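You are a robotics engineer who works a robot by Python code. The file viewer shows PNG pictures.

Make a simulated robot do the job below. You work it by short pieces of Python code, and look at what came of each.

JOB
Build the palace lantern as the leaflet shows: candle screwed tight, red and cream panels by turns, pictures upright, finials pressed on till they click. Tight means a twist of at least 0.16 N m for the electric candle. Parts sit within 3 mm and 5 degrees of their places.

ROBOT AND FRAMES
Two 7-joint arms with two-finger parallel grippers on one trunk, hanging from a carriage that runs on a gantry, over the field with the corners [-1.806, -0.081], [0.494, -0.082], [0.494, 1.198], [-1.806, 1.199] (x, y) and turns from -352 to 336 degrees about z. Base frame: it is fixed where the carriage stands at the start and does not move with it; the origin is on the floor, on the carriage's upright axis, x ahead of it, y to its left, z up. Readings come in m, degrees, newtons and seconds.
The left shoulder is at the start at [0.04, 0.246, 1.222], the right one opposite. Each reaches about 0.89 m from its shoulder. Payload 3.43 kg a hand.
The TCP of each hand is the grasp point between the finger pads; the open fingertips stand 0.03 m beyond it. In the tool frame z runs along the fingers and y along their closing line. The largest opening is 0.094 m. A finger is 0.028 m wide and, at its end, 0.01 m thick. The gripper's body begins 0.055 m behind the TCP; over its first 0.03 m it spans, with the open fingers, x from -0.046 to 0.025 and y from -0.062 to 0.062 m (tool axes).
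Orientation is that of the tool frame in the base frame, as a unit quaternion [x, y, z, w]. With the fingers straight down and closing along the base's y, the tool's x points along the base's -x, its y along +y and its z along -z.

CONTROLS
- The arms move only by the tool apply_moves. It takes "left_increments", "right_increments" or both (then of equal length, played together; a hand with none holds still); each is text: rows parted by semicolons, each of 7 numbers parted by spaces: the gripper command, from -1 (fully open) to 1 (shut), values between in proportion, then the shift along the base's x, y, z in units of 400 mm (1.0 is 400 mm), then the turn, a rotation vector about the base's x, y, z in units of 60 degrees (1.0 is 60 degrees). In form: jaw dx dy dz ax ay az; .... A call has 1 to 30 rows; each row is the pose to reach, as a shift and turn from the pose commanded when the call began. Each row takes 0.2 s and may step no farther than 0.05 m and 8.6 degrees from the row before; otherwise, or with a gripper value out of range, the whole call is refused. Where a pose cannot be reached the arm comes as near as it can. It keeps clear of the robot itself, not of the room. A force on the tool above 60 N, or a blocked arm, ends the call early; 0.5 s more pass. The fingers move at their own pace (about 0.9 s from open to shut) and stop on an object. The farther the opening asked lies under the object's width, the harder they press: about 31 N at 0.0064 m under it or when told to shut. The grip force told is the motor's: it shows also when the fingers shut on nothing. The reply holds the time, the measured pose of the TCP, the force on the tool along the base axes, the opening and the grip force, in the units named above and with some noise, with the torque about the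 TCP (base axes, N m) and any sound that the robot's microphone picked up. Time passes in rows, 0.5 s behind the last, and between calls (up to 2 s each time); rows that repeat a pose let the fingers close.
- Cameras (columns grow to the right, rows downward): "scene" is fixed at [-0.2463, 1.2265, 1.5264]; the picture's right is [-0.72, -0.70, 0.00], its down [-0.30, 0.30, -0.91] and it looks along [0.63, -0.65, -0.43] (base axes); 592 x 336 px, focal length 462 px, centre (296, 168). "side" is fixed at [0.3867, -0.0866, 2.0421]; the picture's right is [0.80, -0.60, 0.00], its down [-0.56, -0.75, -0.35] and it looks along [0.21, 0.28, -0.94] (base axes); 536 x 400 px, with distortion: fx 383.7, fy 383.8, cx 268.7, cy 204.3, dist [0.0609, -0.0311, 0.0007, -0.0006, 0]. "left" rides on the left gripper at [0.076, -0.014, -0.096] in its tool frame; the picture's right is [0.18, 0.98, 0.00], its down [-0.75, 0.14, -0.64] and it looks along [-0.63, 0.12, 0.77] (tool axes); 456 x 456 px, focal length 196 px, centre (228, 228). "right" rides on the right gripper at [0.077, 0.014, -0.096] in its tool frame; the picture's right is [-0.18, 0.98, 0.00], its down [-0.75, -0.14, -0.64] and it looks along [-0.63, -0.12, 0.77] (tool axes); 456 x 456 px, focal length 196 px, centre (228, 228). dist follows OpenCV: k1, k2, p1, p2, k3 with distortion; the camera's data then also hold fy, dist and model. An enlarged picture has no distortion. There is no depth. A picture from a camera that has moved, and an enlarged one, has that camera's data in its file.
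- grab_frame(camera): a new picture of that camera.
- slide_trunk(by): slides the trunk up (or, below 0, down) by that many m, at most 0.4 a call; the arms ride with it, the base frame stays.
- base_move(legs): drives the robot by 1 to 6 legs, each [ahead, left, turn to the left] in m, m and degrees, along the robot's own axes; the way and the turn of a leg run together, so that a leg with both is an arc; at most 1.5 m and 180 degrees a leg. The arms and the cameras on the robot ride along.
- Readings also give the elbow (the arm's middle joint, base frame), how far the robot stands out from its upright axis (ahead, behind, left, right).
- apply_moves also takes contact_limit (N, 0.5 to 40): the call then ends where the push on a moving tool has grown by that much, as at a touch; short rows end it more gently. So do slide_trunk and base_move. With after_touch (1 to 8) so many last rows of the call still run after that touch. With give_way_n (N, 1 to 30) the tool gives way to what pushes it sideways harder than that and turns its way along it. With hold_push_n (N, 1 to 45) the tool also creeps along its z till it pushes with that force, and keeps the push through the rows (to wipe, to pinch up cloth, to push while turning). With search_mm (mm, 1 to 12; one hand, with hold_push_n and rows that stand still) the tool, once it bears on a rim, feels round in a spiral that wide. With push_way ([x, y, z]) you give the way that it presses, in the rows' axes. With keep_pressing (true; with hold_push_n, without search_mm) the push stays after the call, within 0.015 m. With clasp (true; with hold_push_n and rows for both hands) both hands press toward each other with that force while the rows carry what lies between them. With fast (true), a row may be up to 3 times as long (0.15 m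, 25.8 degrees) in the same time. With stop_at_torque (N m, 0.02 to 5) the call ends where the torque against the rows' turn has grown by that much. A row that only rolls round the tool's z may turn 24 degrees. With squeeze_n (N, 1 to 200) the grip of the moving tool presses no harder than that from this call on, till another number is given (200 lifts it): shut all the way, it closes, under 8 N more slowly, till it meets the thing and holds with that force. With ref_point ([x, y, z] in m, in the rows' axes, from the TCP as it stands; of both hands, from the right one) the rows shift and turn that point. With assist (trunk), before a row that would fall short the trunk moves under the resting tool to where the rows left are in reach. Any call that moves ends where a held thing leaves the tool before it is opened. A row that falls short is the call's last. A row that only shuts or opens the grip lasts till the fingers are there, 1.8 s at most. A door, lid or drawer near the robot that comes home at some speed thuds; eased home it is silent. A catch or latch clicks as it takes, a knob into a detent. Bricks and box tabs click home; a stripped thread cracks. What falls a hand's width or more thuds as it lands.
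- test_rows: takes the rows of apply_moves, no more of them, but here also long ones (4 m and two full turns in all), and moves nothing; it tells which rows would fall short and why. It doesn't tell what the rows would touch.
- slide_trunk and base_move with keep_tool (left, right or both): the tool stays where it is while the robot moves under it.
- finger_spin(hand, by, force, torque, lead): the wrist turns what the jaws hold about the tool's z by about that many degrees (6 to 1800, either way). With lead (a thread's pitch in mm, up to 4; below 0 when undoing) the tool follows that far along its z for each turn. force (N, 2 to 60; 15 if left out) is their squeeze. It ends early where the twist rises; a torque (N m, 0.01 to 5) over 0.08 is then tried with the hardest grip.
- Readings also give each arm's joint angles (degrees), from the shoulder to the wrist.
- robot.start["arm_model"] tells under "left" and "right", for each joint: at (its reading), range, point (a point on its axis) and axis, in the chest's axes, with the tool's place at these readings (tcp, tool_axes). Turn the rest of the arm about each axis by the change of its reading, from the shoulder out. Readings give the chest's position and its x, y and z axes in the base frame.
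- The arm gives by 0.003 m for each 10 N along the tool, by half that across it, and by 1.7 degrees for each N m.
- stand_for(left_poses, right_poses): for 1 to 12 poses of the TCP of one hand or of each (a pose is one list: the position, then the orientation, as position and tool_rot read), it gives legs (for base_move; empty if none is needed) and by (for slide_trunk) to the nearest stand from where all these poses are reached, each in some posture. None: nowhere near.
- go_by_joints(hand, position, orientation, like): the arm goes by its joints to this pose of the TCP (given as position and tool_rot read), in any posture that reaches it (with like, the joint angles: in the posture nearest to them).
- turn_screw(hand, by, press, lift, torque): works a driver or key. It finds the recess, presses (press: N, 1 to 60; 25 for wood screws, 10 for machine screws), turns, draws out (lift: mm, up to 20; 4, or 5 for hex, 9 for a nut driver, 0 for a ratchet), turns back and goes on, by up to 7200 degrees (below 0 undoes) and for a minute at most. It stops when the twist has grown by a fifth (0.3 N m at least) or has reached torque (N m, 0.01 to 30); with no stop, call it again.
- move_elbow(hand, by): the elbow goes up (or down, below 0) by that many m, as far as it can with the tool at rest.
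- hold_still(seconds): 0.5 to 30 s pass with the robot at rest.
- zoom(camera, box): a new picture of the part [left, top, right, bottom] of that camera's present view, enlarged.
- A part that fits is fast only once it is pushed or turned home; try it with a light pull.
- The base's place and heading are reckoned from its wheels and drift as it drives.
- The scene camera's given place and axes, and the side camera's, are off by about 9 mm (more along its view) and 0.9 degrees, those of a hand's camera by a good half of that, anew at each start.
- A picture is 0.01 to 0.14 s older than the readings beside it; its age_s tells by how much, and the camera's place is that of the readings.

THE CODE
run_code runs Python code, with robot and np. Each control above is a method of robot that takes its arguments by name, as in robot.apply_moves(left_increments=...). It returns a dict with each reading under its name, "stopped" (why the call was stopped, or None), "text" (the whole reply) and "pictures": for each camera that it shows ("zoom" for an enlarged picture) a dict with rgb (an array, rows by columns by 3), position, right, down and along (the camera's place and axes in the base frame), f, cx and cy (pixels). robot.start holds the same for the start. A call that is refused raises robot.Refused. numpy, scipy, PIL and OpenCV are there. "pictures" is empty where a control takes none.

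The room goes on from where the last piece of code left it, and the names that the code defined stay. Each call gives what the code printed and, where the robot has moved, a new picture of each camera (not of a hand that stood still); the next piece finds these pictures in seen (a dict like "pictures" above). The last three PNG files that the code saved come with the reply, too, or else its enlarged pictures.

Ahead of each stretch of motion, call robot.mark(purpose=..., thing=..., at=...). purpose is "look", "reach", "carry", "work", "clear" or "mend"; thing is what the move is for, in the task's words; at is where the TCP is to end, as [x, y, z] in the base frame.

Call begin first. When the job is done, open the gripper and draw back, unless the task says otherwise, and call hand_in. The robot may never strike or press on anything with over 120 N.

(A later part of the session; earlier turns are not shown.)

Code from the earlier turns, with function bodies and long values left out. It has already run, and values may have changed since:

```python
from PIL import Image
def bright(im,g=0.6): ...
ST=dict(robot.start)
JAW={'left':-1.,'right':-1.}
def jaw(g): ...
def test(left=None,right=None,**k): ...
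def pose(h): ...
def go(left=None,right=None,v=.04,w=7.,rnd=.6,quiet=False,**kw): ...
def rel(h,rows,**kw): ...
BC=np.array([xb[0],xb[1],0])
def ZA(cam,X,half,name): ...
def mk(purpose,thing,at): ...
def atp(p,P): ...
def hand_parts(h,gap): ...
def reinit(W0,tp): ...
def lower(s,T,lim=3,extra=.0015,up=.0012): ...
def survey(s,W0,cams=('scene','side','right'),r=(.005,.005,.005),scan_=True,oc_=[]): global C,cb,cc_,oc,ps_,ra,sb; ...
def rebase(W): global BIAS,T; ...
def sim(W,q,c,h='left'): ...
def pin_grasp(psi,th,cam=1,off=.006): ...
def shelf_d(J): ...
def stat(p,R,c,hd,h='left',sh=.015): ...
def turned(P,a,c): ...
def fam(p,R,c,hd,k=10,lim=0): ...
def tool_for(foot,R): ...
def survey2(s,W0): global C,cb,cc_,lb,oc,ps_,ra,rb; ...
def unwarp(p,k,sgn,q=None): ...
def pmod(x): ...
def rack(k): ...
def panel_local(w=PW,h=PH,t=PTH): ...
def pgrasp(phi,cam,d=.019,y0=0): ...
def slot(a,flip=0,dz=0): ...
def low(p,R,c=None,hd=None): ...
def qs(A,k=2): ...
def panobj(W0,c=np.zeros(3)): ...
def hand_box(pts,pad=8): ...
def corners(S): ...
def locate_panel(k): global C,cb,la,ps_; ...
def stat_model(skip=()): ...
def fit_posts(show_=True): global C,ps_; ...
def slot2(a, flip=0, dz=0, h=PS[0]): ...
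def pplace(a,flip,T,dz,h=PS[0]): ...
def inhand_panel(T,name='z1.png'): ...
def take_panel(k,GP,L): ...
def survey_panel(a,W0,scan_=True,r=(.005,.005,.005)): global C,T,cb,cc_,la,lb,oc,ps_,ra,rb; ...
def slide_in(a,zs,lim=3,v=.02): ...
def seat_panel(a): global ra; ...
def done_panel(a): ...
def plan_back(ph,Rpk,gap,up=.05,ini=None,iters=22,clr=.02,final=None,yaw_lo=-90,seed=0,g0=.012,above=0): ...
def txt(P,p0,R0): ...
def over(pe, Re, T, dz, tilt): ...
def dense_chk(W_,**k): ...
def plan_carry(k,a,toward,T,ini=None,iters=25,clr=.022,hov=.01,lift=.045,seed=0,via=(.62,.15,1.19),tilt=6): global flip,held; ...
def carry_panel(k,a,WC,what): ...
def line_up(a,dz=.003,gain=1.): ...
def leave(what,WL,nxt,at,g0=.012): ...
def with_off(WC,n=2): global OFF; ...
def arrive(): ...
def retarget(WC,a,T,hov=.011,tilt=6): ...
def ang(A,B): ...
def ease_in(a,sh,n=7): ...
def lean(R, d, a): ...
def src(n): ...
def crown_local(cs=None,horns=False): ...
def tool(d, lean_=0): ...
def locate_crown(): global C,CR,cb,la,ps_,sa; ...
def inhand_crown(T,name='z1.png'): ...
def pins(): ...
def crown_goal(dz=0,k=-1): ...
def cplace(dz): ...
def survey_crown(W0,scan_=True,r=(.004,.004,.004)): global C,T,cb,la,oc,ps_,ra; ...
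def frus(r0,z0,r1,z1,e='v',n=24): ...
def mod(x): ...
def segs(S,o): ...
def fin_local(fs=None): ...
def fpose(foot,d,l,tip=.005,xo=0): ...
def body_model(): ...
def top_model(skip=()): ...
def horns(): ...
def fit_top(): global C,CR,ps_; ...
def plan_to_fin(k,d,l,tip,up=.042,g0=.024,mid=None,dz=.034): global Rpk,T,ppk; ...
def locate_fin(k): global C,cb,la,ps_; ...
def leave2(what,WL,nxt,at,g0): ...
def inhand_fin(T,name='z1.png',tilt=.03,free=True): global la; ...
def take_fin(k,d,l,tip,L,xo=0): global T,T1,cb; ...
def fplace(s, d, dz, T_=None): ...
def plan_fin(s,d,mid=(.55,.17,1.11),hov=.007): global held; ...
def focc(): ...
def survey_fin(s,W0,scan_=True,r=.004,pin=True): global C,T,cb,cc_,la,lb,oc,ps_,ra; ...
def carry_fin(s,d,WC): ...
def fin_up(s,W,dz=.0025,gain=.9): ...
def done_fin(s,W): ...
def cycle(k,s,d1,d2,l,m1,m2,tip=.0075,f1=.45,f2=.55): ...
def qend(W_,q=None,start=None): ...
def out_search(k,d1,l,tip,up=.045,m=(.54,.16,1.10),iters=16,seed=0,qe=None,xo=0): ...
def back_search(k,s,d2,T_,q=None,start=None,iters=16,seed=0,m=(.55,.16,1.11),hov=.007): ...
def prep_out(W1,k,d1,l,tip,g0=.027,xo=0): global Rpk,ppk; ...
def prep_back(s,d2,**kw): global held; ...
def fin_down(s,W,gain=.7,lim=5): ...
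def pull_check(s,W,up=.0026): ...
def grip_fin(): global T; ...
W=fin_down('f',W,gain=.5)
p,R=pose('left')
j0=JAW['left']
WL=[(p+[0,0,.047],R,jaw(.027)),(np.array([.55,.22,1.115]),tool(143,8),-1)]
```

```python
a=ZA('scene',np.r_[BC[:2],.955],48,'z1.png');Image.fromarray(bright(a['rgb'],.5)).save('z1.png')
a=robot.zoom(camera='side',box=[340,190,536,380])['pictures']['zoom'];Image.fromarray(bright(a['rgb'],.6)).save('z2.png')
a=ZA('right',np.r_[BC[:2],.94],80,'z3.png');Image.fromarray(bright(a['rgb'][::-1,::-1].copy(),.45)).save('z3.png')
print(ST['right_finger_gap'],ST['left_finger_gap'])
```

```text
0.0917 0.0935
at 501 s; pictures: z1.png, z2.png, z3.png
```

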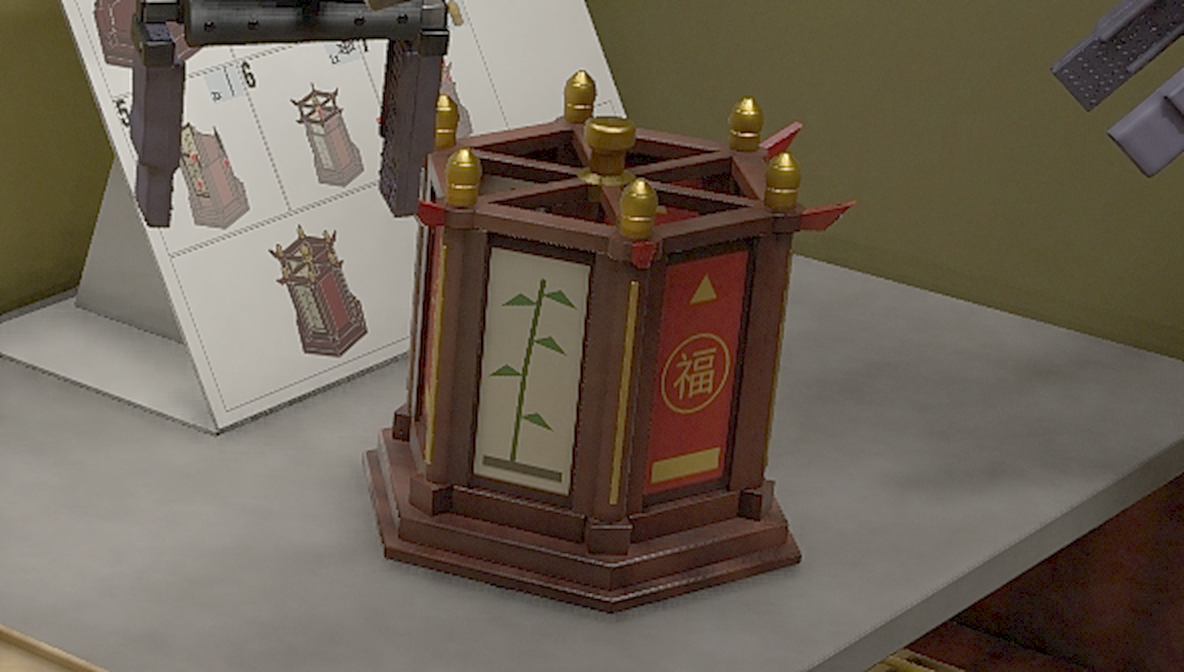

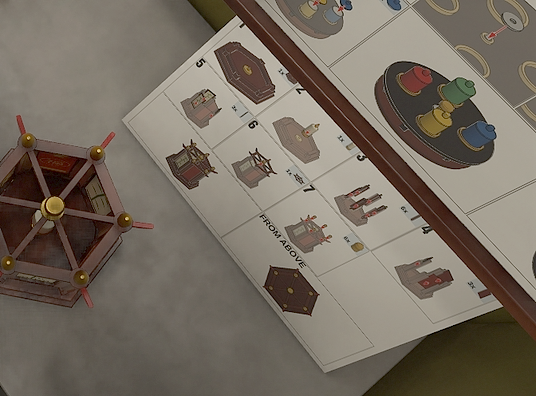

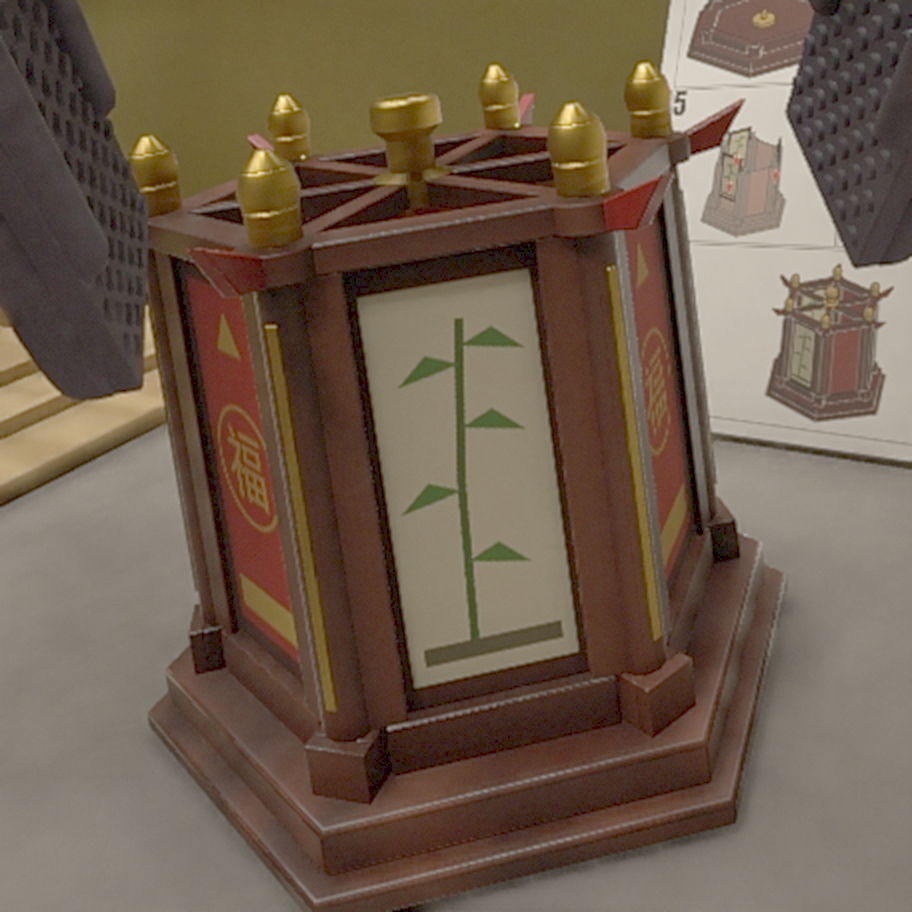

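Request:
hand_in()

```text
Handed in.
```

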